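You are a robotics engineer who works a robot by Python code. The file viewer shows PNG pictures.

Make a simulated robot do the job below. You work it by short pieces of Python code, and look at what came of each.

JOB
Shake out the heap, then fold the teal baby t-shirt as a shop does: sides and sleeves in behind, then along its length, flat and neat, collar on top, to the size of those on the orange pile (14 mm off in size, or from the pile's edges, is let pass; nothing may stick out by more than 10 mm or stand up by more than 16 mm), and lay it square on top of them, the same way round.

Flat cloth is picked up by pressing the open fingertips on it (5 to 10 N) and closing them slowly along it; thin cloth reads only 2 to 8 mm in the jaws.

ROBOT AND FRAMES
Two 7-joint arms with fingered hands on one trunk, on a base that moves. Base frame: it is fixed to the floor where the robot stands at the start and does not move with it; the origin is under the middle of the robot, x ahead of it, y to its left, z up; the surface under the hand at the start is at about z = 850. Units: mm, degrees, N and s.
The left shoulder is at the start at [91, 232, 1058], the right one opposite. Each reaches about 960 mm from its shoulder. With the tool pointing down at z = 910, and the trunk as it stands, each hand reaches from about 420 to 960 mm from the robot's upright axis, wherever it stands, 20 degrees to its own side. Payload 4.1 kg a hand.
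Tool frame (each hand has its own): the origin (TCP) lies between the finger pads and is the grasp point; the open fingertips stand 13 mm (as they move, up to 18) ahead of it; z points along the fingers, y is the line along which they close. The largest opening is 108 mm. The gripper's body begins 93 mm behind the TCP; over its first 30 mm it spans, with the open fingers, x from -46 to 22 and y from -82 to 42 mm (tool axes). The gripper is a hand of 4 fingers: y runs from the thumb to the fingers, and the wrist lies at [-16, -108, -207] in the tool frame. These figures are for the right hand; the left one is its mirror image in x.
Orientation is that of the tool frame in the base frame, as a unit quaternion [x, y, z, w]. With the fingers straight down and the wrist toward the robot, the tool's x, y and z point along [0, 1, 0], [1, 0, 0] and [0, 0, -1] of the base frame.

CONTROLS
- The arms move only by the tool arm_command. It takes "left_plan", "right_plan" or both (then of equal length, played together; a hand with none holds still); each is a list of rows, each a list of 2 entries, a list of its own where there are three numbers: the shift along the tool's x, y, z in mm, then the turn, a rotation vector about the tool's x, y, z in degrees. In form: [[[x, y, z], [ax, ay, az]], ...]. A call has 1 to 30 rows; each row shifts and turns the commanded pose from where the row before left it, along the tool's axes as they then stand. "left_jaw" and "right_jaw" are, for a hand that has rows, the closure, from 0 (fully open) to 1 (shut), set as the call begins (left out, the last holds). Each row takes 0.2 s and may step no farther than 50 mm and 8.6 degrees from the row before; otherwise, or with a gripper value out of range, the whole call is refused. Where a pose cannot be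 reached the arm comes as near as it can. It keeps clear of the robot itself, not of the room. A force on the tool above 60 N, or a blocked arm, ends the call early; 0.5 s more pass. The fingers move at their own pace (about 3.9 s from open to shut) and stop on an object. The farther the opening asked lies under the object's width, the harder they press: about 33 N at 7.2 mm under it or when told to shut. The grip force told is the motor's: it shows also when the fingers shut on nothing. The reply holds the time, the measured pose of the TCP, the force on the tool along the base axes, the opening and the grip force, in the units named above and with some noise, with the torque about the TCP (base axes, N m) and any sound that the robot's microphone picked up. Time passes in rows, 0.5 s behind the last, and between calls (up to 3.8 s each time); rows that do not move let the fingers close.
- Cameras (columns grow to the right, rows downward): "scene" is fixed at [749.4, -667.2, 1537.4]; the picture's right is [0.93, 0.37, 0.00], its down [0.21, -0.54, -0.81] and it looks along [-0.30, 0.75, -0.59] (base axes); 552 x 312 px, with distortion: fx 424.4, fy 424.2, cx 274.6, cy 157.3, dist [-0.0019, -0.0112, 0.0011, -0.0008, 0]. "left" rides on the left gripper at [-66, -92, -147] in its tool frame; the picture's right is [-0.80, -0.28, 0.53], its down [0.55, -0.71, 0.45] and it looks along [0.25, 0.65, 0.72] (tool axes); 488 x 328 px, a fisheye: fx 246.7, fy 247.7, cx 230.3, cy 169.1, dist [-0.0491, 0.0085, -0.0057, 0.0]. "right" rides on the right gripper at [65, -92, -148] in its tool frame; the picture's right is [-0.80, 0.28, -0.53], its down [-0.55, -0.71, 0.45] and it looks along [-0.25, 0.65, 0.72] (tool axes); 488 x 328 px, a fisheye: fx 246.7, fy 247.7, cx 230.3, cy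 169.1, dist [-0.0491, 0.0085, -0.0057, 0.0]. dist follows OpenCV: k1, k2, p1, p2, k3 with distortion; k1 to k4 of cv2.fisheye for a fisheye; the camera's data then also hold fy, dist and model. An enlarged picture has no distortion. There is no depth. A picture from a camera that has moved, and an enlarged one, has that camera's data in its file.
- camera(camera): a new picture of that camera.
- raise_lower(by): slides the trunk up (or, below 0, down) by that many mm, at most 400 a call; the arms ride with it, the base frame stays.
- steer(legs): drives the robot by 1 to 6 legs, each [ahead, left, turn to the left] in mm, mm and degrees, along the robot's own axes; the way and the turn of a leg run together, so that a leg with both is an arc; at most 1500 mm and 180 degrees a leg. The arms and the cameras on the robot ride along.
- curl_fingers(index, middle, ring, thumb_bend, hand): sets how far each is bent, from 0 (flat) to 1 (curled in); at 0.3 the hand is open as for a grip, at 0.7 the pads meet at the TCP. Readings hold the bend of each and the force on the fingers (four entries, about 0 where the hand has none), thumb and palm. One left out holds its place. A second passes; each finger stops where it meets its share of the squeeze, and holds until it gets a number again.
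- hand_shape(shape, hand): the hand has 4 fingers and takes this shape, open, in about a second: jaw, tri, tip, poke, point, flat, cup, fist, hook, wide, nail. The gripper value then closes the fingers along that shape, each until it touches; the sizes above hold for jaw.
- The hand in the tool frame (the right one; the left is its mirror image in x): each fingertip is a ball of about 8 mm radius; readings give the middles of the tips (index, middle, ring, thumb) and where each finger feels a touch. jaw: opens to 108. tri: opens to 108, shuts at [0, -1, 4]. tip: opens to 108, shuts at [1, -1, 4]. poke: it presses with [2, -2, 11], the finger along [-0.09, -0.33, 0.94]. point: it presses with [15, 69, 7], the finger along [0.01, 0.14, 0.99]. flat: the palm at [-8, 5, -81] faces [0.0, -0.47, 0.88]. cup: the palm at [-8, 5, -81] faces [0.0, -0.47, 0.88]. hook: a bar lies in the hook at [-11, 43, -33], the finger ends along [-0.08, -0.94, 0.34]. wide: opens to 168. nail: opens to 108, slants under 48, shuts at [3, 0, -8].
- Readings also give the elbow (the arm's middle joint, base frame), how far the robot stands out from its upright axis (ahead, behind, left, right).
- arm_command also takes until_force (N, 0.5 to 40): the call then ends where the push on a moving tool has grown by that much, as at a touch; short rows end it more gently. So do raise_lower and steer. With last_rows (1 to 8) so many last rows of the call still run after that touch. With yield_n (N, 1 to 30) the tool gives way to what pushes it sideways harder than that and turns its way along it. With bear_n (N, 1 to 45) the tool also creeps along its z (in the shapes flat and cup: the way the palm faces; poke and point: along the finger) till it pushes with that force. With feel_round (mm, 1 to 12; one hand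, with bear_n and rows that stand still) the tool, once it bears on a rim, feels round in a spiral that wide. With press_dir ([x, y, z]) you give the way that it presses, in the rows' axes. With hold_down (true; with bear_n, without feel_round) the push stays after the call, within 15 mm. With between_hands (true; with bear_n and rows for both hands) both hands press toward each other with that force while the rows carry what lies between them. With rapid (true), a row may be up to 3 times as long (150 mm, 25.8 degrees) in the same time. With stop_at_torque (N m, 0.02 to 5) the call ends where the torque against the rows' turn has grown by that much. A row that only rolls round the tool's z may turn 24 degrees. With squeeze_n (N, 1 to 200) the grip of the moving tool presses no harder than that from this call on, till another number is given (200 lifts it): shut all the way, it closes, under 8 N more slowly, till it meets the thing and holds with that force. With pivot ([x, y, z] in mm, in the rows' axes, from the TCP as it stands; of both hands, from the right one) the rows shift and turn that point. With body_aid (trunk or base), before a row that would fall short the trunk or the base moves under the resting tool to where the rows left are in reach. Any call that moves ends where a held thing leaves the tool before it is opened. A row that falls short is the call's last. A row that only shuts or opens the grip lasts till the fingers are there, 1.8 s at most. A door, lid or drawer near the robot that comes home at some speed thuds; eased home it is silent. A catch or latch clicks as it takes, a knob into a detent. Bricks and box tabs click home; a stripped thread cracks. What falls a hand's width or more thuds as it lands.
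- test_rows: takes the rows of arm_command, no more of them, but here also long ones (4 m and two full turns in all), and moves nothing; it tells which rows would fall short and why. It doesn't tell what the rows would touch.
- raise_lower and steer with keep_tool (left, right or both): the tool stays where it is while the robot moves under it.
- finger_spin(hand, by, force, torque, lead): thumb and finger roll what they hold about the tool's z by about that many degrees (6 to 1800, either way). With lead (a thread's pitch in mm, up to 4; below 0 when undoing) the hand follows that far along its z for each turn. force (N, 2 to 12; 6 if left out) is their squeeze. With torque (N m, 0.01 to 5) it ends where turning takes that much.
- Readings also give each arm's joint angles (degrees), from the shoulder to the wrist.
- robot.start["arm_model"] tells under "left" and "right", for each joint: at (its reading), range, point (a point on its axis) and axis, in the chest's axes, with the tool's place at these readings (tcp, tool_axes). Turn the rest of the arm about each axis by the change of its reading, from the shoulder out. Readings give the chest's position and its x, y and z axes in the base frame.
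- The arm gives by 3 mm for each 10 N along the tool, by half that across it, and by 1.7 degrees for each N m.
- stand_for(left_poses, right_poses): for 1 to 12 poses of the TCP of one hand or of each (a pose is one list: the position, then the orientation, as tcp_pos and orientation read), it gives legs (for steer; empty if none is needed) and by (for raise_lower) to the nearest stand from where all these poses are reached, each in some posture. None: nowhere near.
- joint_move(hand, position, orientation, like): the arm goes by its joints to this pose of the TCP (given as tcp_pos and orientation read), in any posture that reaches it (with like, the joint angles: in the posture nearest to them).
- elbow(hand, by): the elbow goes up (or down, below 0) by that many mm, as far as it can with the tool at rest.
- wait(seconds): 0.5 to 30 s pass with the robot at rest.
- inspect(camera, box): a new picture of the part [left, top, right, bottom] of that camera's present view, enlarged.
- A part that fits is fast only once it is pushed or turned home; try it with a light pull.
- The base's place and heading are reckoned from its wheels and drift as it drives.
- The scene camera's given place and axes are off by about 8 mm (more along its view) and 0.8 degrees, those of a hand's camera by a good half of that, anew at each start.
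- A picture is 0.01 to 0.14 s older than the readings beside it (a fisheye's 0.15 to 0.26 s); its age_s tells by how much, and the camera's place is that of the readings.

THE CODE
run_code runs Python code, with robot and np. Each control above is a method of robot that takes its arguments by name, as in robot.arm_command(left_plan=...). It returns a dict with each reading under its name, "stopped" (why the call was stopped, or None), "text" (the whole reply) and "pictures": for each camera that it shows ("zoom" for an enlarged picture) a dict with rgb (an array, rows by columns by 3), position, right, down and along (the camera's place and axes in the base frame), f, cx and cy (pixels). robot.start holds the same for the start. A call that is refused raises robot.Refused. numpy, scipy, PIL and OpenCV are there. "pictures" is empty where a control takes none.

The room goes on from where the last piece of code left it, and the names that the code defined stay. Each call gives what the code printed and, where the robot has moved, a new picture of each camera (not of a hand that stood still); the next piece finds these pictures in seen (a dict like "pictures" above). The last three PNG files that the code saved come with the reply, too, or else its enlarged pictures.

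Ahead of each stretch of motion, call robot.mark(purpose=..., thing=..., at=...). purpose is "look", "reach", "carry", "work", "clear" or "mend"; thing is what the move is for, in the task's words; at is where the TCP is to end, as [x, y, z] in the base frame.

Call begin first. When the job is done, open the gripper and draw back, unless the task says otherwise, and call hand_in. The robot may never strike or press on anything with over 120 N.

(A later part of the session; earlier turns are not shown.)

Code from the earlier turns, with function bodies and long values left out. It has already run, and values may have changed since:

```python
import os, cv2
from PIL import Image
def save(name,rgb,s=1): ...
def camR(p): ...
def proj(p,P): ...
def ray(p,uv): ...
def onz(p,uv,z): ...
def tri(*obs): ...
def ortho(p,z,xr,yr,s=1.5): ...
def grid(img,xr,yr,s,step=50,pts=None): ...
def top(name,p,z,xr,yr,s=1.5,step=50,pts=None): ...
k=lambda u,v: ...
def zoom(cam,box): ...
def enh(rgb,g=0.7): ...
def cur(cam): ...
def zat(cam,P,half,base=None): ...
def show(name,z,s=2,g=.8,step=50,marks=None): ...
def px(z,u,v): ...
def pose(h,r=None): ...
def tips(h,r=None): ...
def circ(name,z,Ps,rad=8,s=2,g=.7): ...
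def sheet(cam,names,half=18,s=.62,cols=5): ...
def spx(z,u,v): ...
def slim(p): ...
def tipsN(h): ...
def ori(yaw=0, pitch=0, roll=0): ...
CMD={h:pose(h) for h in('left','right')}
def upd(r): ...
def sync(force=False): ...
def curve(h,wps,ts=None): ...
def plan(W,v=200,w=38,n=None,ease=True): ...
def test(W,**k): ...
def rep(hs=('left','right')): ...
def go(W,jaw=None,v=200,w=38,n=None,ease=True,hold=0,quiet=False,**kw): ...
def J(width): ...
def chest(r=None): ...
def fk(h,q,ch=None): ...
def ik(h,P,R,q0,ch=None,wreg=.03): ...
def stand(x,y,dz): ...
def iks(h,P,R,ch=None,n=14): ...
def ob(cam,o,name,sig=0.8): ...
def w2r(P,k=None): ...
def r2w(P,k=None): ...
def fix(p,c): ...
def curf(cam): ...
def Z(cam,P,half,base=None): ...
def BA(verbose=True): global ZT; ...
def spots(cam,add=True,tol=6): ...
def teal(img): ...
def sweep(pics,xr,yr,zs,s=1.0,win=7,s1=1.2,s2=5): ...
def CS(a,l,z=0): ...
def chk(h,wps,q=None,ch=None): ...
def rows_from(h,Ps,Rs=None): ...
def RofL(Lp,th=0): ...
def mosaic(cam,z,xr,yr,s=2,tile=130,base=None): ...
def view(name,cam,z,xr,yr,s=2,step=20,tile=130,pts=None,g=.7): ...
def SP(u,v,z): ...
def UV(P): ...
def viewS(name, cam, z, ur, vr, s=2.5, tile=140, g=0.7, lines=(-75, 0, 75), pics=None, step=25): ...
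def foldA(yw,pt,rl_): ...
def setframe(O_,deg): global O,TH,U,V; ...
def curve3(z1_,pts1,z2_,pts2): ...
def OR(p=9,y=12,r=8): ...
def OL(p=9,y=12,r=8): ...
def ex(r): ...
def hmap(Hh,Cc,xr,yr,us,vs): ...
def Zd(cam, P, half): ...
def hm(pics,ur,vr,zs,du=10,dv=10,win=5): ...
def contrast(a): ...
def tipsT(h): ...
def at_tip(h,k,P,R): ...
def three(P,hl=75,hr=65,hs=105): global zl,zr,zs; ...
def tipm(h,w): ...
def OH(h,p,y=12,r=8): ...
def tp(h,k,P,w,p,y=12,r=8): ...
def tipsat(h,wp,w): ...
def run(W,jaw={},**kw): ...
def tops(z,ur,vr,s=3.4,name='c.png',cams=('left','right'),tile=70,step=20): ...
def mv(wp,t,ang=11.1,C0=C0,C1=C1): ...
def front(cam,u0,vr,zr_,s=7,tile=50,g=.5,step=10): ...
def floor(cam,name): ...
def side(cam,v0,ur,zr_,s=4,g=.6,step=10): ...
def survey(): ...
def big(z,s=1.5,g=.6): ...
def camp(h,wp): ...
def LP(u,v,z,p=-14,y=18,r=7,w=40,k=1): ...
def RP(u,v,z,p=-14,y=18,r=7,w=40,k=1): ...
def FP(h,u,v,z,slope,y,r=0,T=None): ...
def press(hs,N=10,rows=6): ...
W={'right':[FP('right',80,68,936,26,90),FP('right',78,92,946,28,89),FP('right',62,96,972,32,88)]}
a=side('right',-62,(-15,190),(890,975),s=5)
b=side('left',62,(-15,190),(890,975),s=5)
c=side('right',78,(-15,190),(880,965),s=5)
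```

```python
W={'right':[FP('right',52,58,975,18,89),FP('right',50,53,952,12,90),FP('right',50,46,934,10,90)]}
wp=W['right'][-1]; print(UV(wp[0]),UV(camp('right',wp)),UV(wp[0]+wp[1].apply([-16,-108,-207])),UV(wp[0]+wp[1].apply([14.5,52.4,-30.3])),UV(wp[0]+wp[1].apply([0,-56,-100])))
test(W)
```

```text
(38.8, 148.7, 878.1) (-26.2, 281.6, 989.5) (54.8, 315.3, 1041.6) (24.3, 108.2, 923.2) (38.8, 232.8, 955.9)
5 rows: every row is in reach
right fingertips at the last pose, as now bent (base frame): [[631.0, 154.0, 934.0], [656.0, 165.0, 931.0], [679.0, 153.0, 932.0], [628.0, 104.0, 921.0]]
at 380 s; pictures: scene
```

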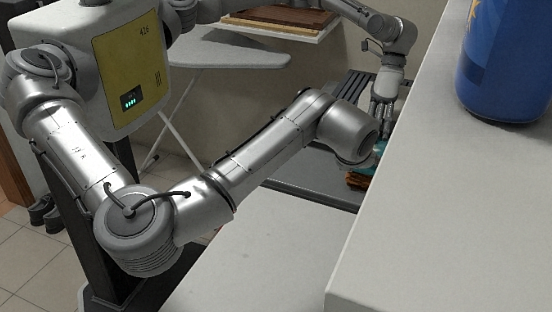

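```python
robot.mark(purpose='work',thing='teal baby t-shirt (press the right side flat)',at=W['right'][-1][0].round().tolist())
r=go(W,v=90,w=22,quiet=True)
r=press(['right'],12,8)
a=side('right',-62,(-15,190),(890,975),s=5); b=side('left',62,(-15,190),(890,975),s=5); c=side('right',78,(-15,190),(880,965),s=5)
Image.fromarray(np.vstack([b,c])).save('a.png')
```

```text
["right joints allow a turn about the tool's z of: [130.0, -150.0]"]
right [638.9  63.5 864.9] F [0.2, -2.1, 8.8] w 0.0 g 0.1 ff [0.0, 0.1, 0.1, 0.0, 0.0, 0.0] elb [384.0, -334.0, 1002.0] q [50, 35, -46, 95, 93, -55, -39]
[]
[[(25.2, 57.7, 926.2), (49.9, 45.7, 925.6), (74.3, 56.8, 924.9), (24.7, 107.3, 910.4)]]
at 385 s; pictures: scene, right, left, a.png
```

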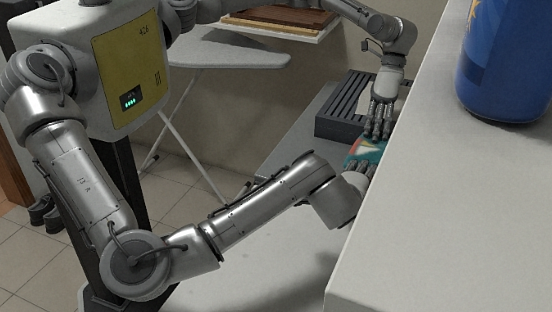

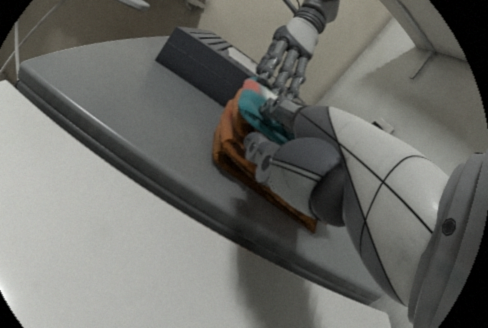

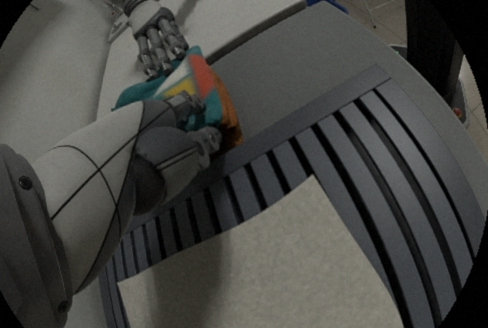

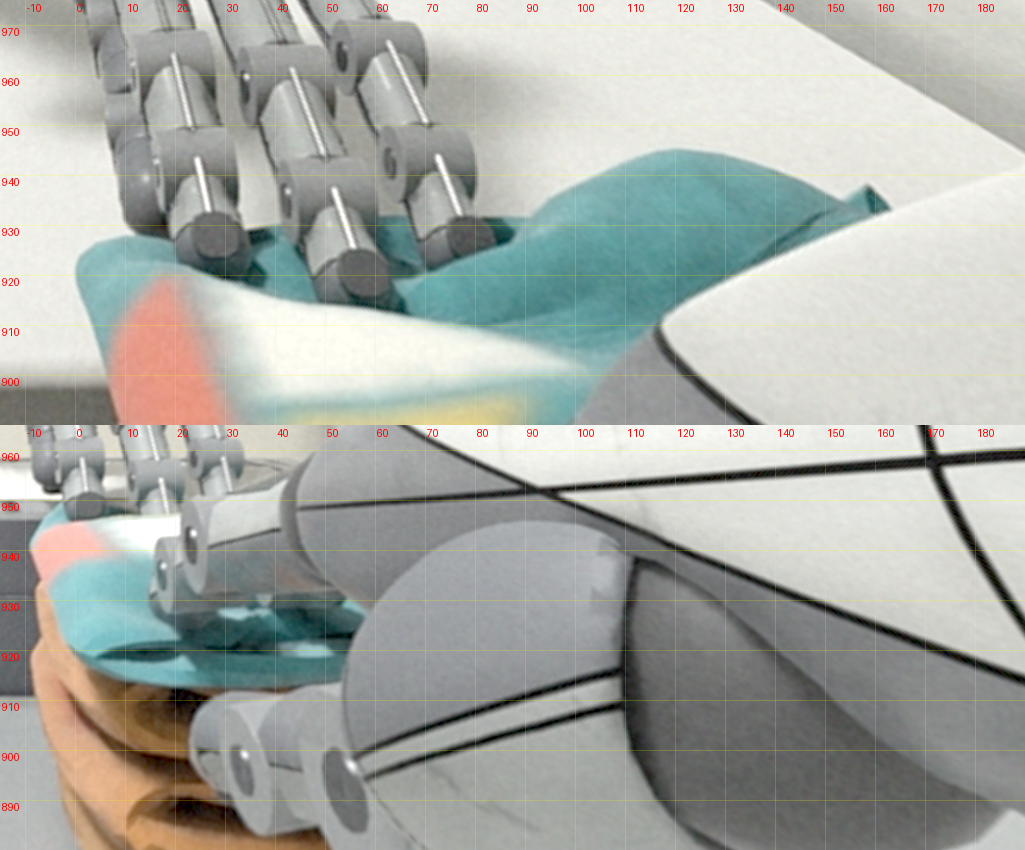

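```python
W={'right':[FP('right',52,47,962,12,90),FP('right',112,51,964,12,90),FP('right',120,50,950,11,90),FP('right',121,46,934,10,90)]}
robot.mark(purpose='work',thing='teal baby t-shirt (press the right side flat)',at=W['right'][-1][0].round().tolist())
r=go(W,v=110,w=22,quiet=True)
r=press(['right'],12,8)
a=side('right',-62,(-15,190),(890,975),s=5); b=side('left',62,(-15,190),(890,975),s=5); c=side('right',78,(-15,190),(880,965),s=5)
Image.fromarray(np.vstack([b,c])).save('a.png')
```

```text
["right joints allow a turn about the tool's z of: [210.0, -50.0]"]
right [710.1  59.3 864.8] F [1.4, -2.0, 11.2] w 0.0 g 0.0 ff [0.1, 0.1, 0.0, 0.1, 0.0, 0.0] elb [419.0, -282.0, 1025.0] q [57, 28, -43, 74, 98, -62, -51]
[]
[[(97.0, 57.1, 924.4), (121.1, 45.4, 923.3), (145.1, 54.9, 926.1), (96.2, 107.1, 909.7)]]
at 389 s; pictures: scene, right, left, a.png
```

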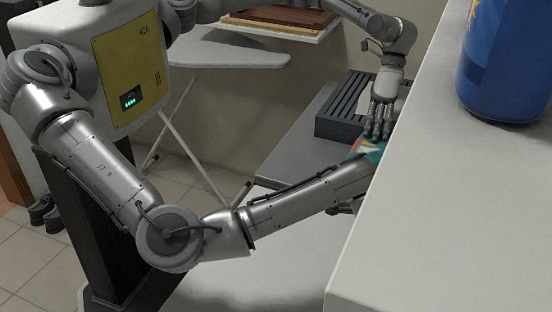

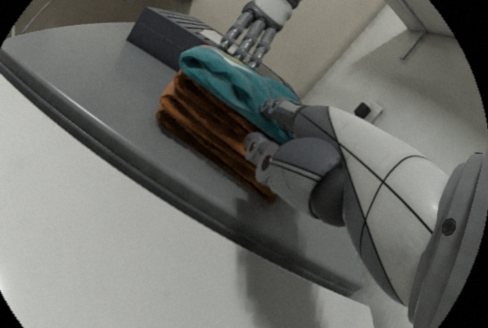

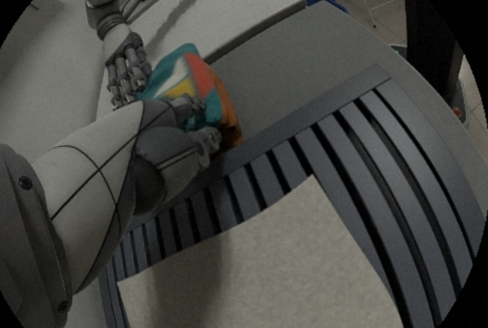

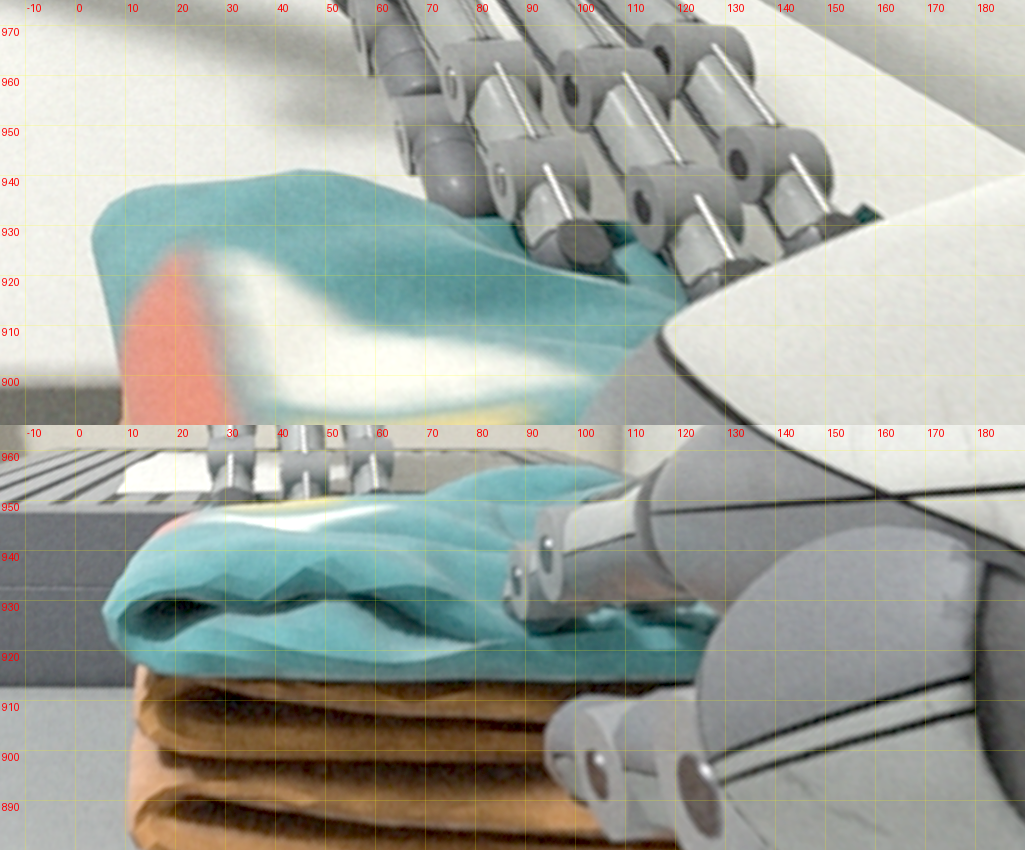

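```python
W={'left':[FP('left',50,-58,960,36,86),FP('left',95,-104,962,35,88),FP('left',117,-106,940,33,90),FP('left',117,-97,934,33,91)]}
robot.mark(purpose='reach',thing='teal baby t-shirt (left side)',at=W['left'][-1][0].round().tolist())
r=go(W,v=110,w=22,hold=1)
print([UV(t) for t in tips('left')])
a=side('left',-78,(-15,190),(880,965),s=5); b=side('right',-62,(-15,190),(890,975),s=5)
Image.fromarray(np.vstack([a,b])).save('a.png')
```

```text
t 391.6 err {'left': 4.9}
left [726.5 423.1 918.7] F [-0.1, 0.6, -1.8] w 103.8 g 0.0 ff [0.1, 0.0, 0.0, 0.1, 0.0, 0.0] elb [407.0, 521.0, 1179.0] q [73, 55, -66, 59, 117, -83, -78]
["left joints allow a turn about the tool's z of: [20.0, -250.0]"]
[(92.4, -110.1, 932.7), (115.9, -99.6, 924.8), (140.3, -108.7, 929.6), (92.3, -160.6, 942.3)]
at 392 s; pictures: scene, left, a.png
```

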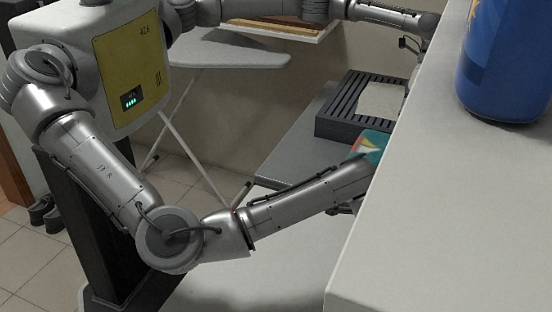

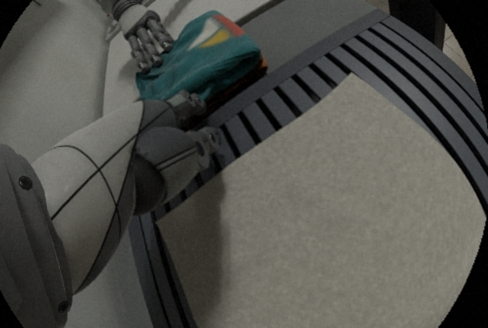

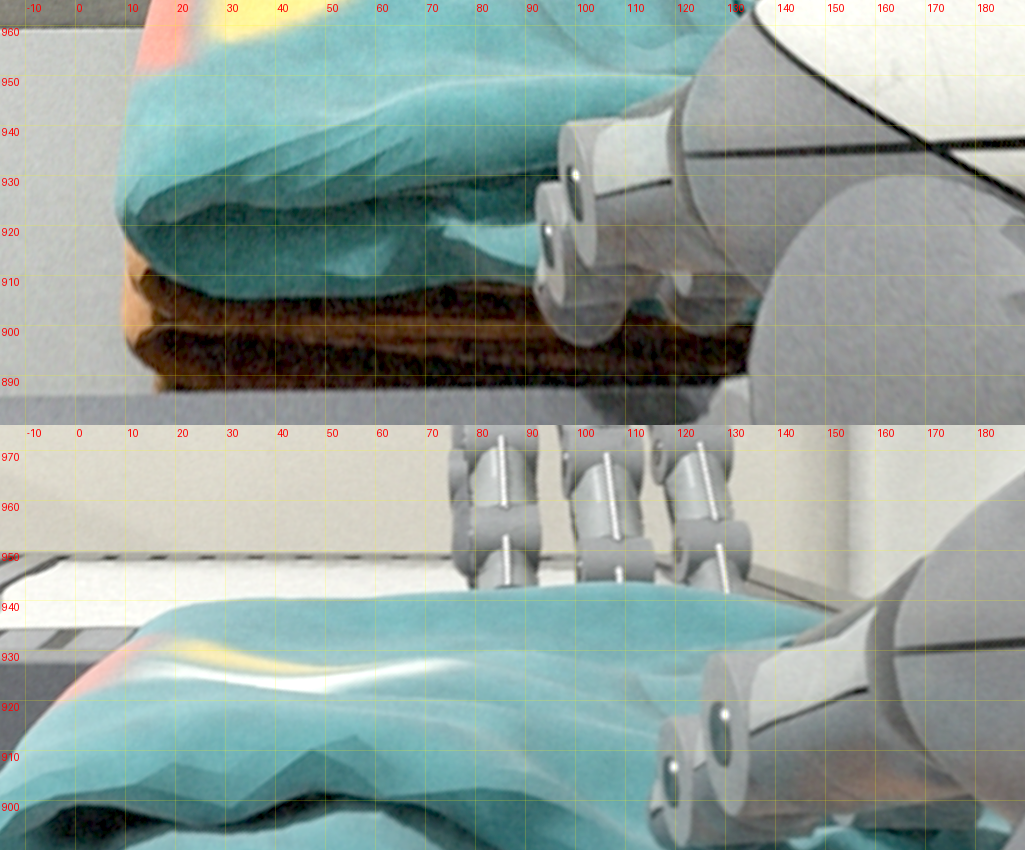

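```python
sync(True); print(UV(pose('left')[0]), UV(FP('left',116,-99.6,924.8,33,91)[0]), np.degrees((pose('left')[1]*FP('left',116,-99.6,924.8,33,91)[1].inv()).as_rotvec()).round(1))
W={'left':[FP('left',117,-92,922,33,91),FP('left',117,-83,922,32,92),FP('left',118,-75,925,30,92),FP('left',119,-56,927,28,93)]}
robot.mark(purpose='work',thing='teal baby t-shirt (tuck the left side in)',at=W['left'][-1][0].round().tolist())
r=go(W,v=35,w=20,hold=1)
print([UV(t) for t in tips('left')])
a=side('left',-78,(-15,190),(880,965),s=5); b=side('right',-62,(-15,190),(890,975),s=5)
Image.fromarray(np.vstack([a,b])).save('a.png')
```

```text
(107.3, -216.2, 918.7) (106.8, -216.1, 913.5) [2.4 0.8 0. ]
t 394.3 err {'left': 0.9}
left [731.2 377.9 904.9] F [0.7, 1.2, -1.1] w 103.8 g 0.1 ff [0.0, 0.0, 0.1, 0.1, 0.0, 0.0] elb [415.0, 506.0, 1159.0] q [70, 52, -62, 56, 120, -82, -81]
["left joints allow a turn about the tool's z of: [20.0, -250.0]"]
[(95.4, -68.5, 932.3), (120.0, -56.0, 925.2), (143.3, -65.1, 930.1), (97.1, -119.8, 935.3)]
at 394 s; pictures: scene, right, left, a.png
```

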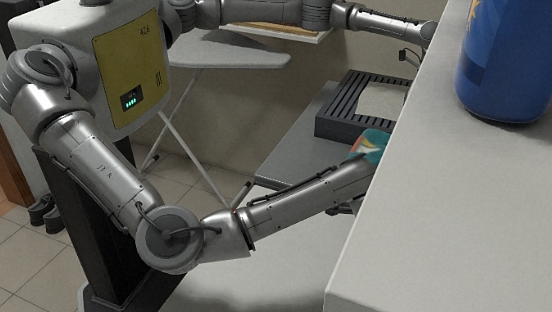

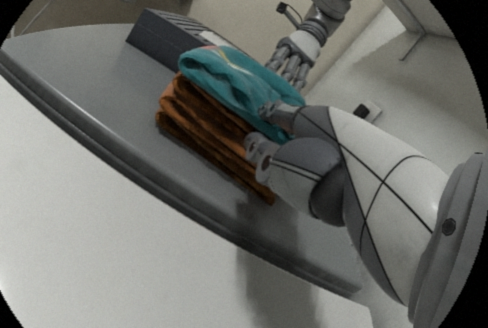

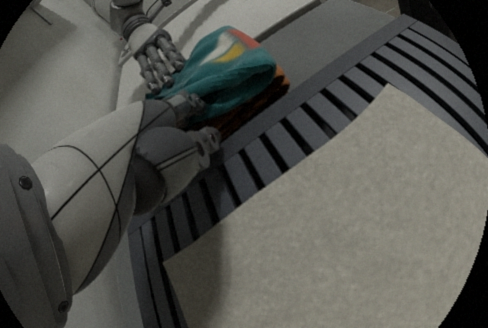

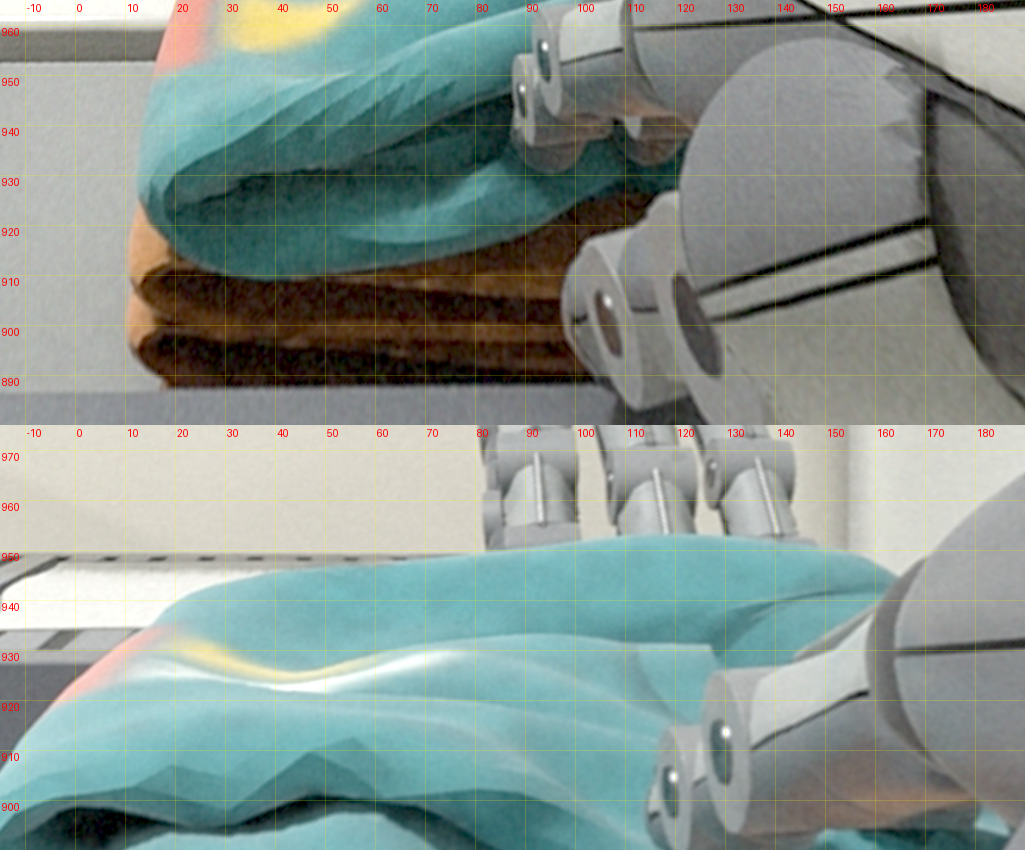

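```python
W={'left':[FP('left',118,-66,930,29,92),FP('left',115,-88,938,31,91),FP('left',100,-104,950,33,90)]}
robot.mark(purpose='clear',thing='teal baby t-shirt (left side)',at=W['left'][-1][0].round().tolist())
r=go(W,v=60,w=20,hold=1)
print([UV(t) for t in tips('left')])
a=side('left',-78,(-15,190),(880,965),s=5); b=side('right',-62,(-15,190),(890,975),s=5)
Image.fromarray(np.vstack([a,b])).save('a.png')
print(UV(Z('left',SP(80,0,930),50)['position']))
```

```text
t 396.2 err {'left': 0.7}
left [708.3 428.  938. ] F [0.5, 0.0, -0.9] w 103.8 g 0.0 ff [0.1, 0.1, 0.0, 0.1, 0.0, 0.0] elb [384.0, 550.0, 1189.0] q [72, 61, -64, 67, 120, -81, -75]
["left joints allow a turn about the tool's z of: [50.0, -230.0]"]
[(75.6, -114.5, 956.1), (101.1, -104.2, 949.3), (123.6, -113.9, 954.1), (74.4, -165.3, 963.6)]
(26.6, -300.5, 1094.9)
at 396 s; pictures: scene, right, left, a.png
```

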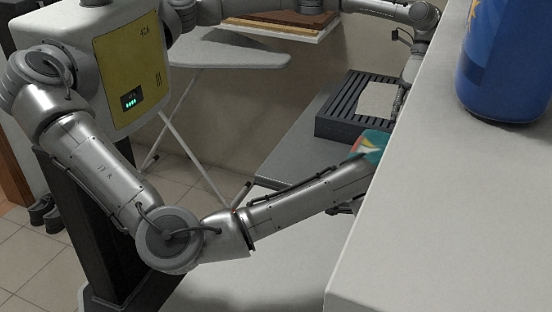

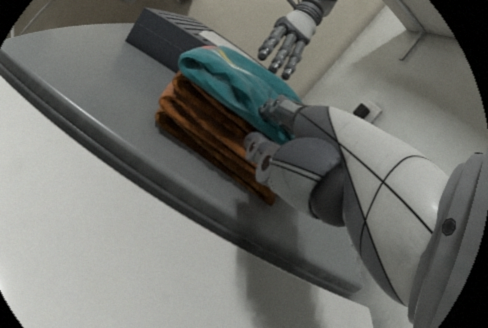

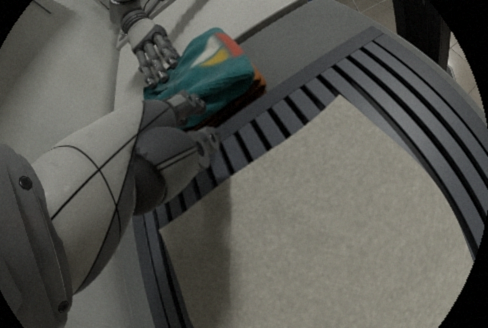

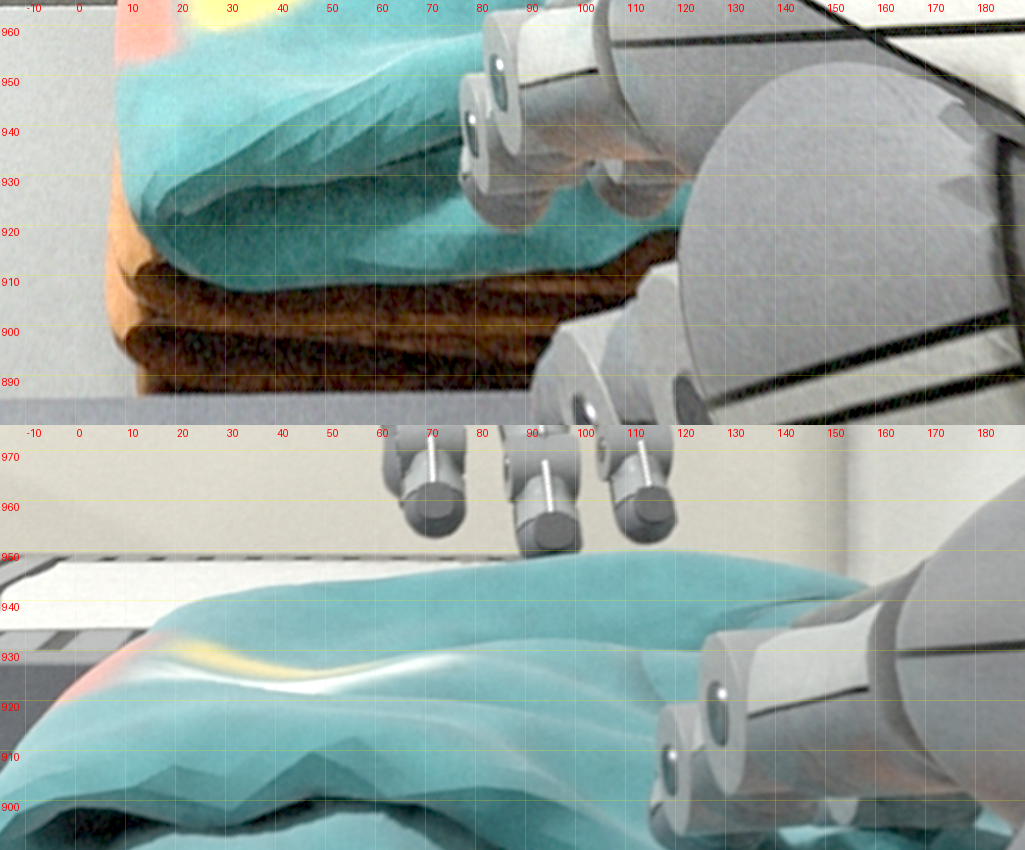

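```python
W={'left':[FP('left',60,-103,940,33,90),FP('left',44,-97,925,33,90),FP('left',44,-85,922,33,90),FP('left',44,-77,924,32,90),FP('left',44,-68,926,30,90)]}
robot.mark(purpose='work',thing='teal baby t-shirt (tuck the left side in)',at=W['left'][-1][0].round().tolist())
r=go(W,v=55,w=20,hold=1)
print([UV(t) for t in tips('left')])
a=side('left',-78,(-25,120),(880,965),s=5); b=side('right',-62,(-25,120),(890,975),s=5); c=side('right',78,(-25,120),(880,965),s=5)
Image.fromarray(np.vstack([a,b,c])).save('a.png')
```

```text
t 399.3 err {'left': 1.7}
left [651.2 394.3 907.1] F [0.4, 1.6, -0.8] w 103.8 g 0.0 ff [0.1, 0.0, 0.0, 0.0, 0.0, 0.0] elb [344.0, 589.0, 1181.0] q [66, 68, -65, 86, 122, -70, -69]
["left joints allow a turn about the tool's z of: [120.0, -210.0]"]
[(20.4, -78.9, 930.7), (45.7, -67.8, 923.6), (68.4, -78.2, 928.6), (19.2, -130.1, 935.6)]
at 399 s; pictures: scene, left, a.png
```

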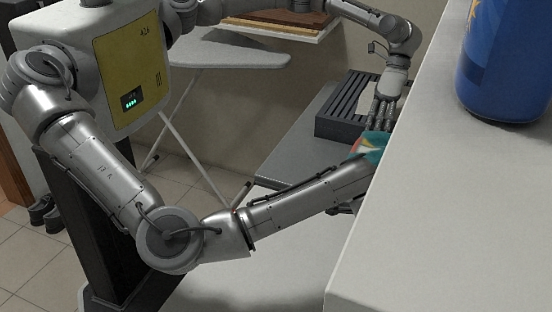

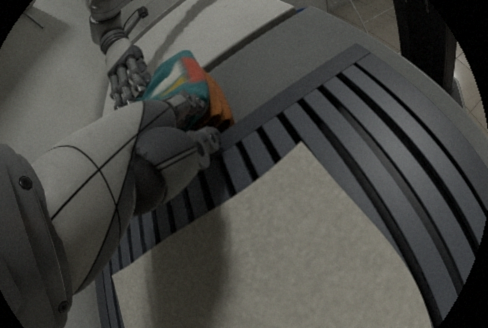

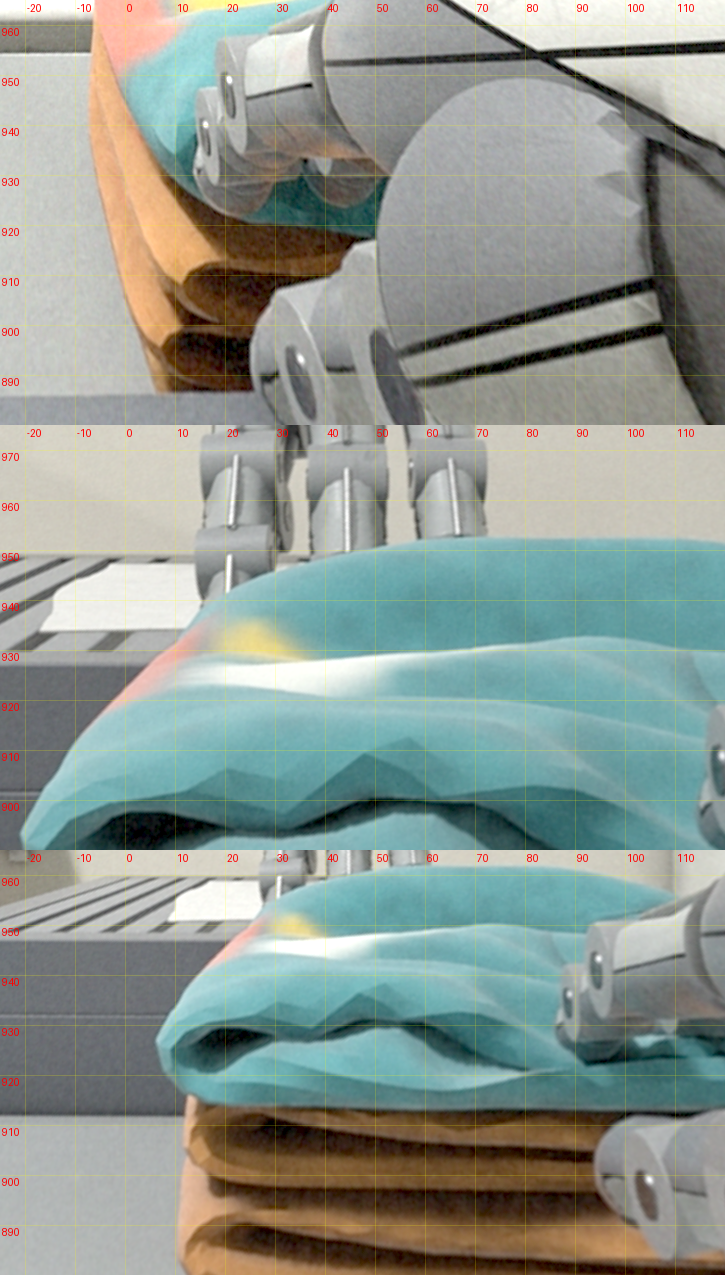

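```python
zl=Z('left',SP(40,-68,928),32); zs=Z('scene',SP(40,-40,935),55)
Image.fromarray(np.hstack([cv2.resize(enh(zl['rgb'],.6),(720,720),interpolation=cv2.INTER_CUBIC),cv2.resize(enh(zs['rgb'],.7),(720,int(720*zs['rgb'].shape[0]/zs['rgb'].shape[1])),interpolation=cv2.INTER_CUBIC).repeat(1,0)[:720] if zs['rgb'].shape[0]>=zs['rgb'].shape[1] else np.pad(cv2.resize(enh(zs['rgb'],.7),(720,int(720*zs['rgb'].shape[0]/zs['rgb'].shape[1])),interpolation=cv2.INTER_CUBIC),((0,720-int(720*zs['rgb'].shape[0]/zs['rgb'].shape[1])),(0,0),(0,0)))])).save('a.png')
```

```text
at 399 s; pictures: a.png
```

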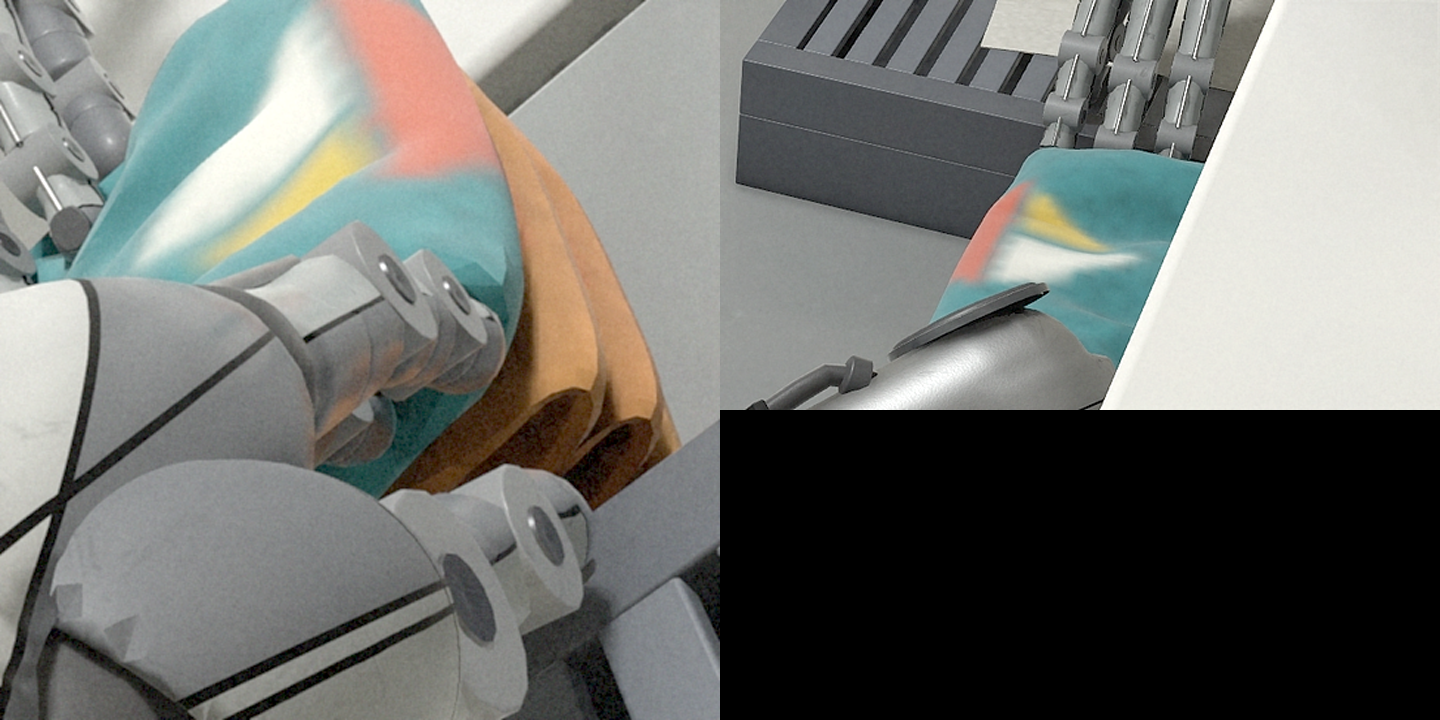

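```python
robot.mark(purpose='work',thing='teal baby t-shirt (crease the left side)',at=(pose('left')[0]-[0,0,4]).round().tolist())
c0=CMD['left']
r=press(['left'],8,5)
W={'left':[FP('left',45,-70,934,30,90),FP('left',47,-90,944,32,90),FP('left',60,-104,964,36,88)]}
robot.mark(purpose='clear',thing='teal baby t-shirt (left side)',at=W['left'][-1][0].round().tolist())
r=go(W,v=60,w=20,hold=1); sync(True)
print([UV(t) for t in tips('left')])
a=side('left',-78,(-25,120),(880,965),s=5); b=side('right',-62,(-25,120),(890,975),s=5)
Image.fromarray(np.vstack([a,b])).save('a.png')
print(UV(Z('left',SP(80,0,930),50)['position']))
```

```text
left [651.2 393.4 899.2] F [1.6, 1.0, 6.3] w 103.8 g 0.1 ff [0.0, 0.0, 0.0, 0.1, 3.4, 0.0] elb [344.0, 588.0, 1175.0] q [65, 68, -64, 85, 122, -70, -70]
[]
[[(20.6, -78.4, 924.4), (45.1, -65.9, 921.1), (68.6, -77.7, 922.5), (19.4, -127.8, 930.1)]]
t 403.1 err {'left': 1.9}
left [664.1 430.4 956.9] F [0.0, 0.2, -2.3] w 103.8 g 0.0 ff [0.1, 0.1, 0.0, 0.0, 0.0, 0.0] elb [346.0, 587.0, 1207.0] q [71, 70, -65, 83, 118, -77, -65]
["left joints allow a turn about the tool's z of: [120.0, -210.0]"]
[(34.0, -113.3, 968.0), (59.5, -105.1, 960.9), (82.0, -114.0, 965.8), (31.5, -161.8, 977.8)]
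(-18.7, -288.3, 1119.3)
at 403 s; pictures: scene, right, left, a.png
```

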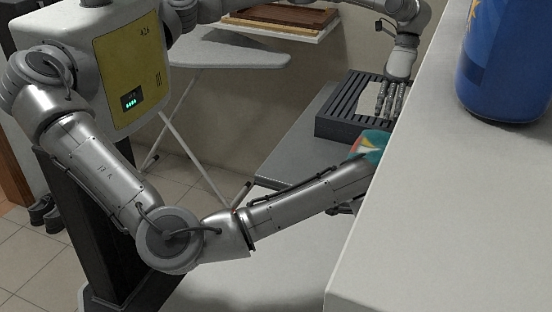

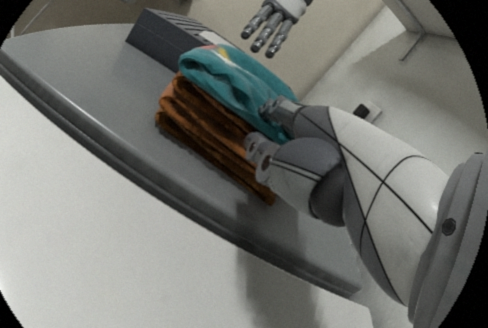

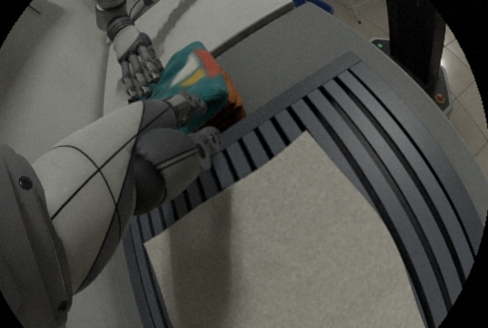

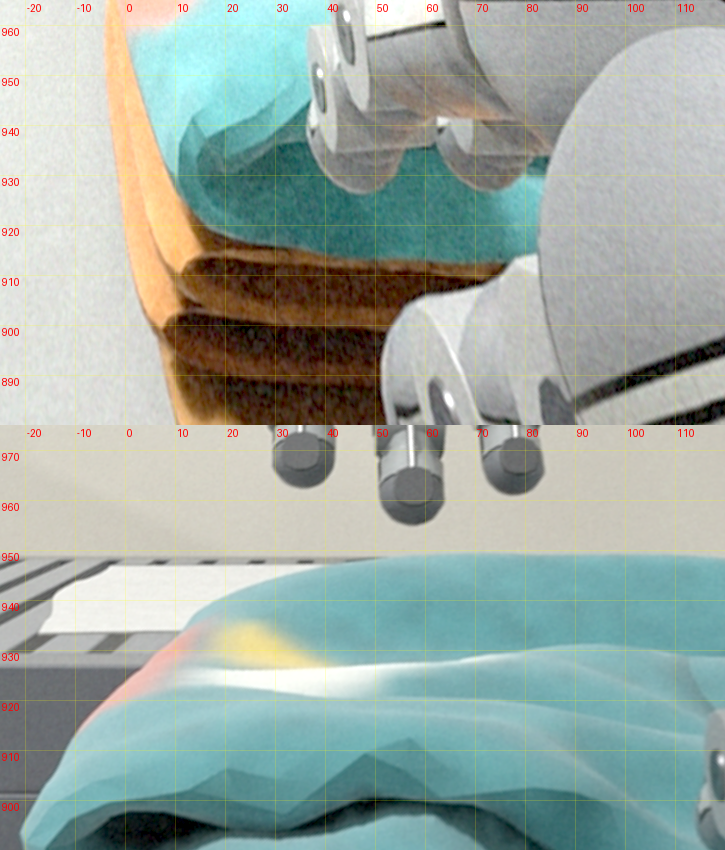

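```python
W={'left':[FP('left',54,-70,972,38,87),FP('left',52,-56,962,38,87),FP('left',51,-57,942,38,87),FP('left',50,-54,931,38,87)]}
robot.mark(purpose='work',thing='teal baby t-shirt (press the left side flat)',at=W['left'][-1][0].round().tolist())
r=go(W,v=90,w=20,quiet=True)
r=press(['left'],10,7)
a=side('left',-78,(-25,120),(880,965),s=5)
W={'left':[FP('left',53,-53,962,38,87),FP('left',112,-55,967,38,87),FP('left',118,-57,944,38,87),FP('left',118,-54,932,38,87)]}
robot.mark(purpose='work',thing='teal baby t-shirt (press the left side flat)',at=W['left'][-1][0].round().tolist())
r=go(W,v=110,w=20,quiet=True)
r=press(['left'],10,7)
b=side('left',-78,(-25,120),(880,965),s=5); c=side('right',-62,(-25,120),(890,975),s=5)
Image.fromarray(np.vstack([a,b,c])).save('a.png')
print(UV(Z('left',SP(80,0,930),50)['position']))
```

```text
["left joints allow a turn about the tool's z of: [130.0, -200.0]"]
left [649.9 380.6 920. ] F [0.3, 1.3, 5.6] w 0.0 g 0.1 ff [0.0, 0.0, 0.0, 0.1, 0.0, 0.0] elb [348.0, 585.0, 1193.0] q [69, 68, -67, 92, 114, -69, -57]
[]
[[(25.6, -62.5, 930.7), (51.5, -52.4, 924.9), (74.3, -63.3, 929.3), (21.7, -110.9, 940.6)]]
["left joints allow a turn about the tool's z of: [50.0, -220.0]"]
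left [717.8 377.4 920.1] F [0.7, 1.6, 8.8] w 0.0 g 0.1 ff [0.0, 0.0, 0.0, 0.1, 0.0, 0.0] elb [399.0, 532.0, 1178.0] q [72, 57, -66, 72, 113, -76, -64]
[]
[[(93.9, -62.8, 930.4), (118.6, -54.2, 924.3), (142.5, -64.3, 929.1), (89.9, -111.2, 940.6)]]
(36.0, -234.8, 1082.9)
at 411 s; pictures: scene, right, left, a.png
```

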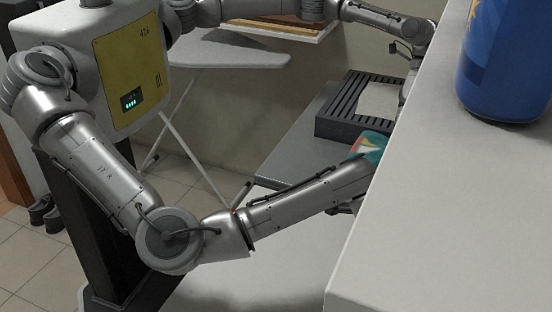

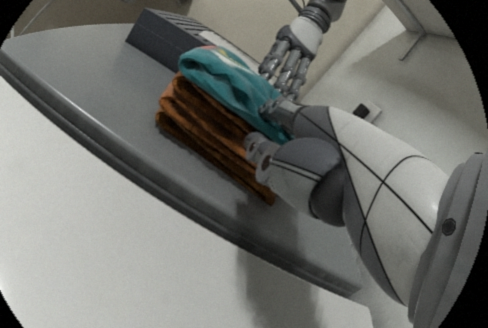

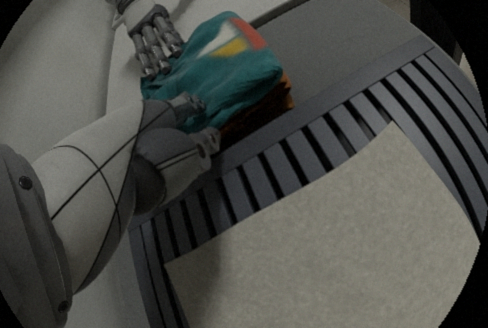

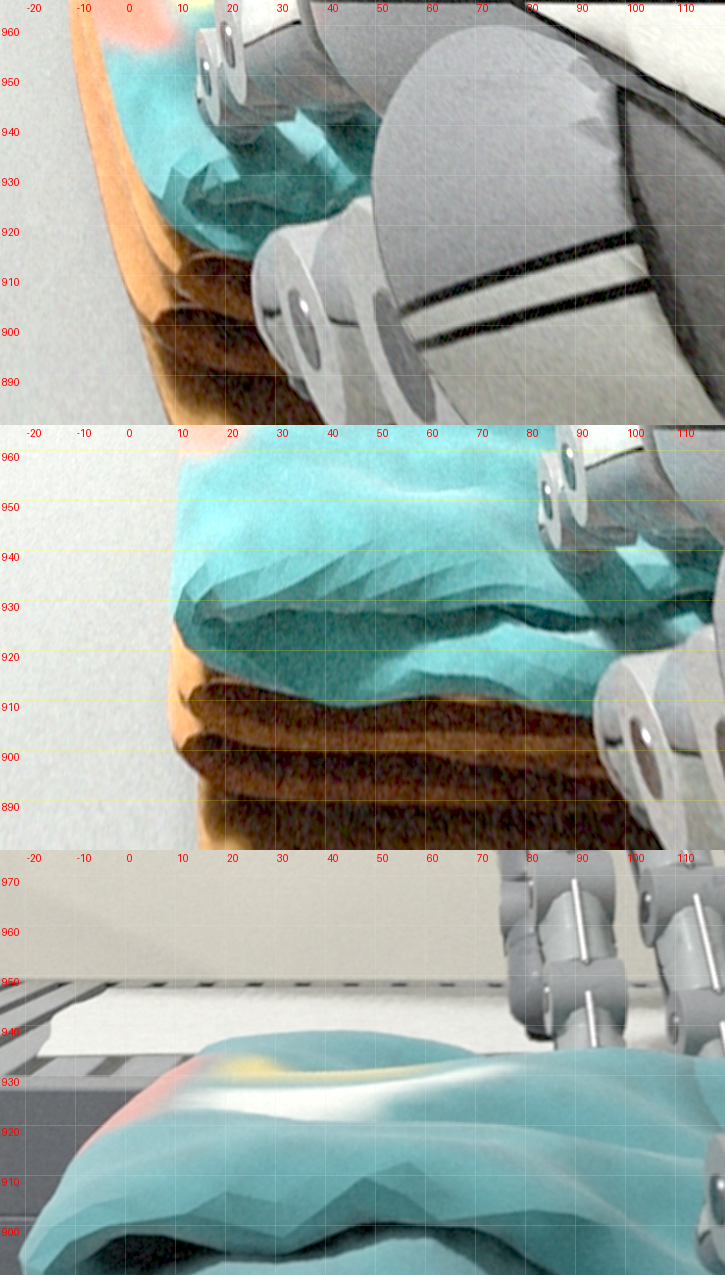

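```python
sync(True)
W={'left':[FP('left',118,-56,962,38,87),FP('left',150,-85,990,44,55),FP('left',175,-88,990,48,25)],
   'right':[FP('right',121,48,962,14,90),FP('right',150,82,990,32,57),FP('right',175,88,990,48,25)]}
for h in W: wp=W[h][-1]; print(UV(wp[0]),UV(camp(h,wp)),(wp[0]+wp[1].apply([16 if h=='left' else -16,-108,-207])).round())
test(W)
```

```text
(65.8, -126.6, 1009.2) (5.1, -82.0, 1178.8) [ 661.  364. 1241.]
(65.8, 126.6, 1009.2) (5.5, 83.0, 1178.8) [ 645.   57. 1241.]
12 rows: every row is in reach
left fingertips at the last pose, as now bent (base frame): [[768.0, 272.0, 990.0], [788.0, 288.0, 983.0], [791.0, 314.0, 991.0], [727.0, 292.0, 1011.0]]
right fingertips at the last pose, as now bent (base frame): [[762.0, 138.0, 989.0], [778.0, 118.0, 980.0], [781.0, 93.0, 989.0], [718.0, 122.0, 1010.0]]
at 411 s; pictures: scene
```

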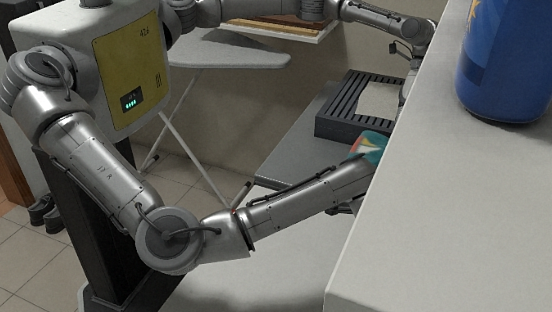

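```python
W={'left':[FP('left',118,-56,962,38,87),FP('left',155,-90,990,44,55),FP('left',188,-96,990,48,25)],
   'right':[FP('right',121,48,962,14,90),FP('right',155,88,990,32,57),FP('right',188,96,990,48,25)]}
robot.mark(purpose='clear',thing='teal baby t-shirt (let go, check its size)',at=W['right'][-1][0].round().tolist())
r=go(W,v=150,w=36,hold=1); sync(True)
tops(925,(-20,200),(-115,115),s=3.0,name='c.png')
survey();
print(UV(Z('left',SP(80,0,930),50)['position']),UV(Z('right',SP(80,0,930),50)['position']))
```

```text
t 414.5 err {'left': 5.7, 'right': 8.5}
left [ 693.4  341.1 1003.8] F [0.8, 1.2, -0.3] w 0.0 g 0.1 ff [0.1, 0.0, 0.1, 0.1, 0.0, 0.0] elb [381.0, 547.0, 1253.0] q [84, 65, -78, 96, 91, -71, 22]
right [ 680.3   78.1 1001.6] F [2.0, 0.8, 1.0] w 103.8 g 0.1 ff [0.0, 0.0, 0.1, 0.0, 0.0, 0.0] elb [471.0, -221.0, 1158.0] q [80, 26, -59, 87, 69, -93, 49]
["left joints allow a turn about the tool's z of: [80.0, -150.0]", "right joints allow a turn about the tool's z of: [90.0, -80.0]"]
      -90  -80  -70  -60  -50  -40  -30  -20  -10    0   10   20   30   40   50   60   70   80   90
 180    .    .    .   75   72   74   57   69   72   71   66    .    .    .    .   63   62   96   75
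 170   65   71    .    .   89   89    .   75   89    .    .    .    .   51   98   74   68  101    .
 160   66   68   77   56   66  104   77   78   50   56    .   66    .   53   81   75   74  104   71
 150   68   48    .   44   86   87   81   81   72   74   72   72   81   80   81   78    .    .    .
 140   69   54    .   84   86   87   45   77   78   78   77    .   51   80   81   81    .    .    .
 130   71   63   96   84   84   45   80   78   80   81   78   75   77   80   80   84   84   51    .
 120   72   62   96   87   83   81   80   80   81   83   80   75   78   80   83   84   86   93   92
 110   72  113   93   89   83   81   81   81   83   80   78   77   78   80   87   87   89   90   92
 100   74  113   93   89   84   81   81   84   84   83   80   78   78    .   89   89   93   56    .
  90   74   65   95   87   84   84   83   86   86   83   83   78   80   84   90   90   95   98   71
  80   74  113   90   89   86   84   84   86   86   84   84   84   81   81   90   90   95   98   68
  70   74    .   87   89   84   84   84   86   87   86   86   83   81   83   90   93   95   96    .
  60   98    .   87   87   84   83   83   84   86   86   86   84   81   83   87   90   92   93  113
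  50   98   86   86   89   86   84   84   84   86   86   86   84   83   84   87   89   92   95    .
  40   99   86   87   89   87   86   84   84   84   84   84   84   84   87   89   90   89   95    .
  30   59   87   87   89   89   87   86   84   86   86   86   86   86   87   89   90   87   95    .
  20  111    .   87   86   87   87   84   86   86   86   86   86   87   87   87    .   83    .    .
  10  110   86   81   83   84   80   71   65   84   86   86   84   84   86   86   84   81    .    .
   0    .   84   87   99   75   75   66   45   45   59   57   77   83   86   72   57   44    .    .
(20.8, -86.6, 1175.9) (22.0, 78.1, 1167.6)
at 415 s; pictures: scene, right, left, c.png
```

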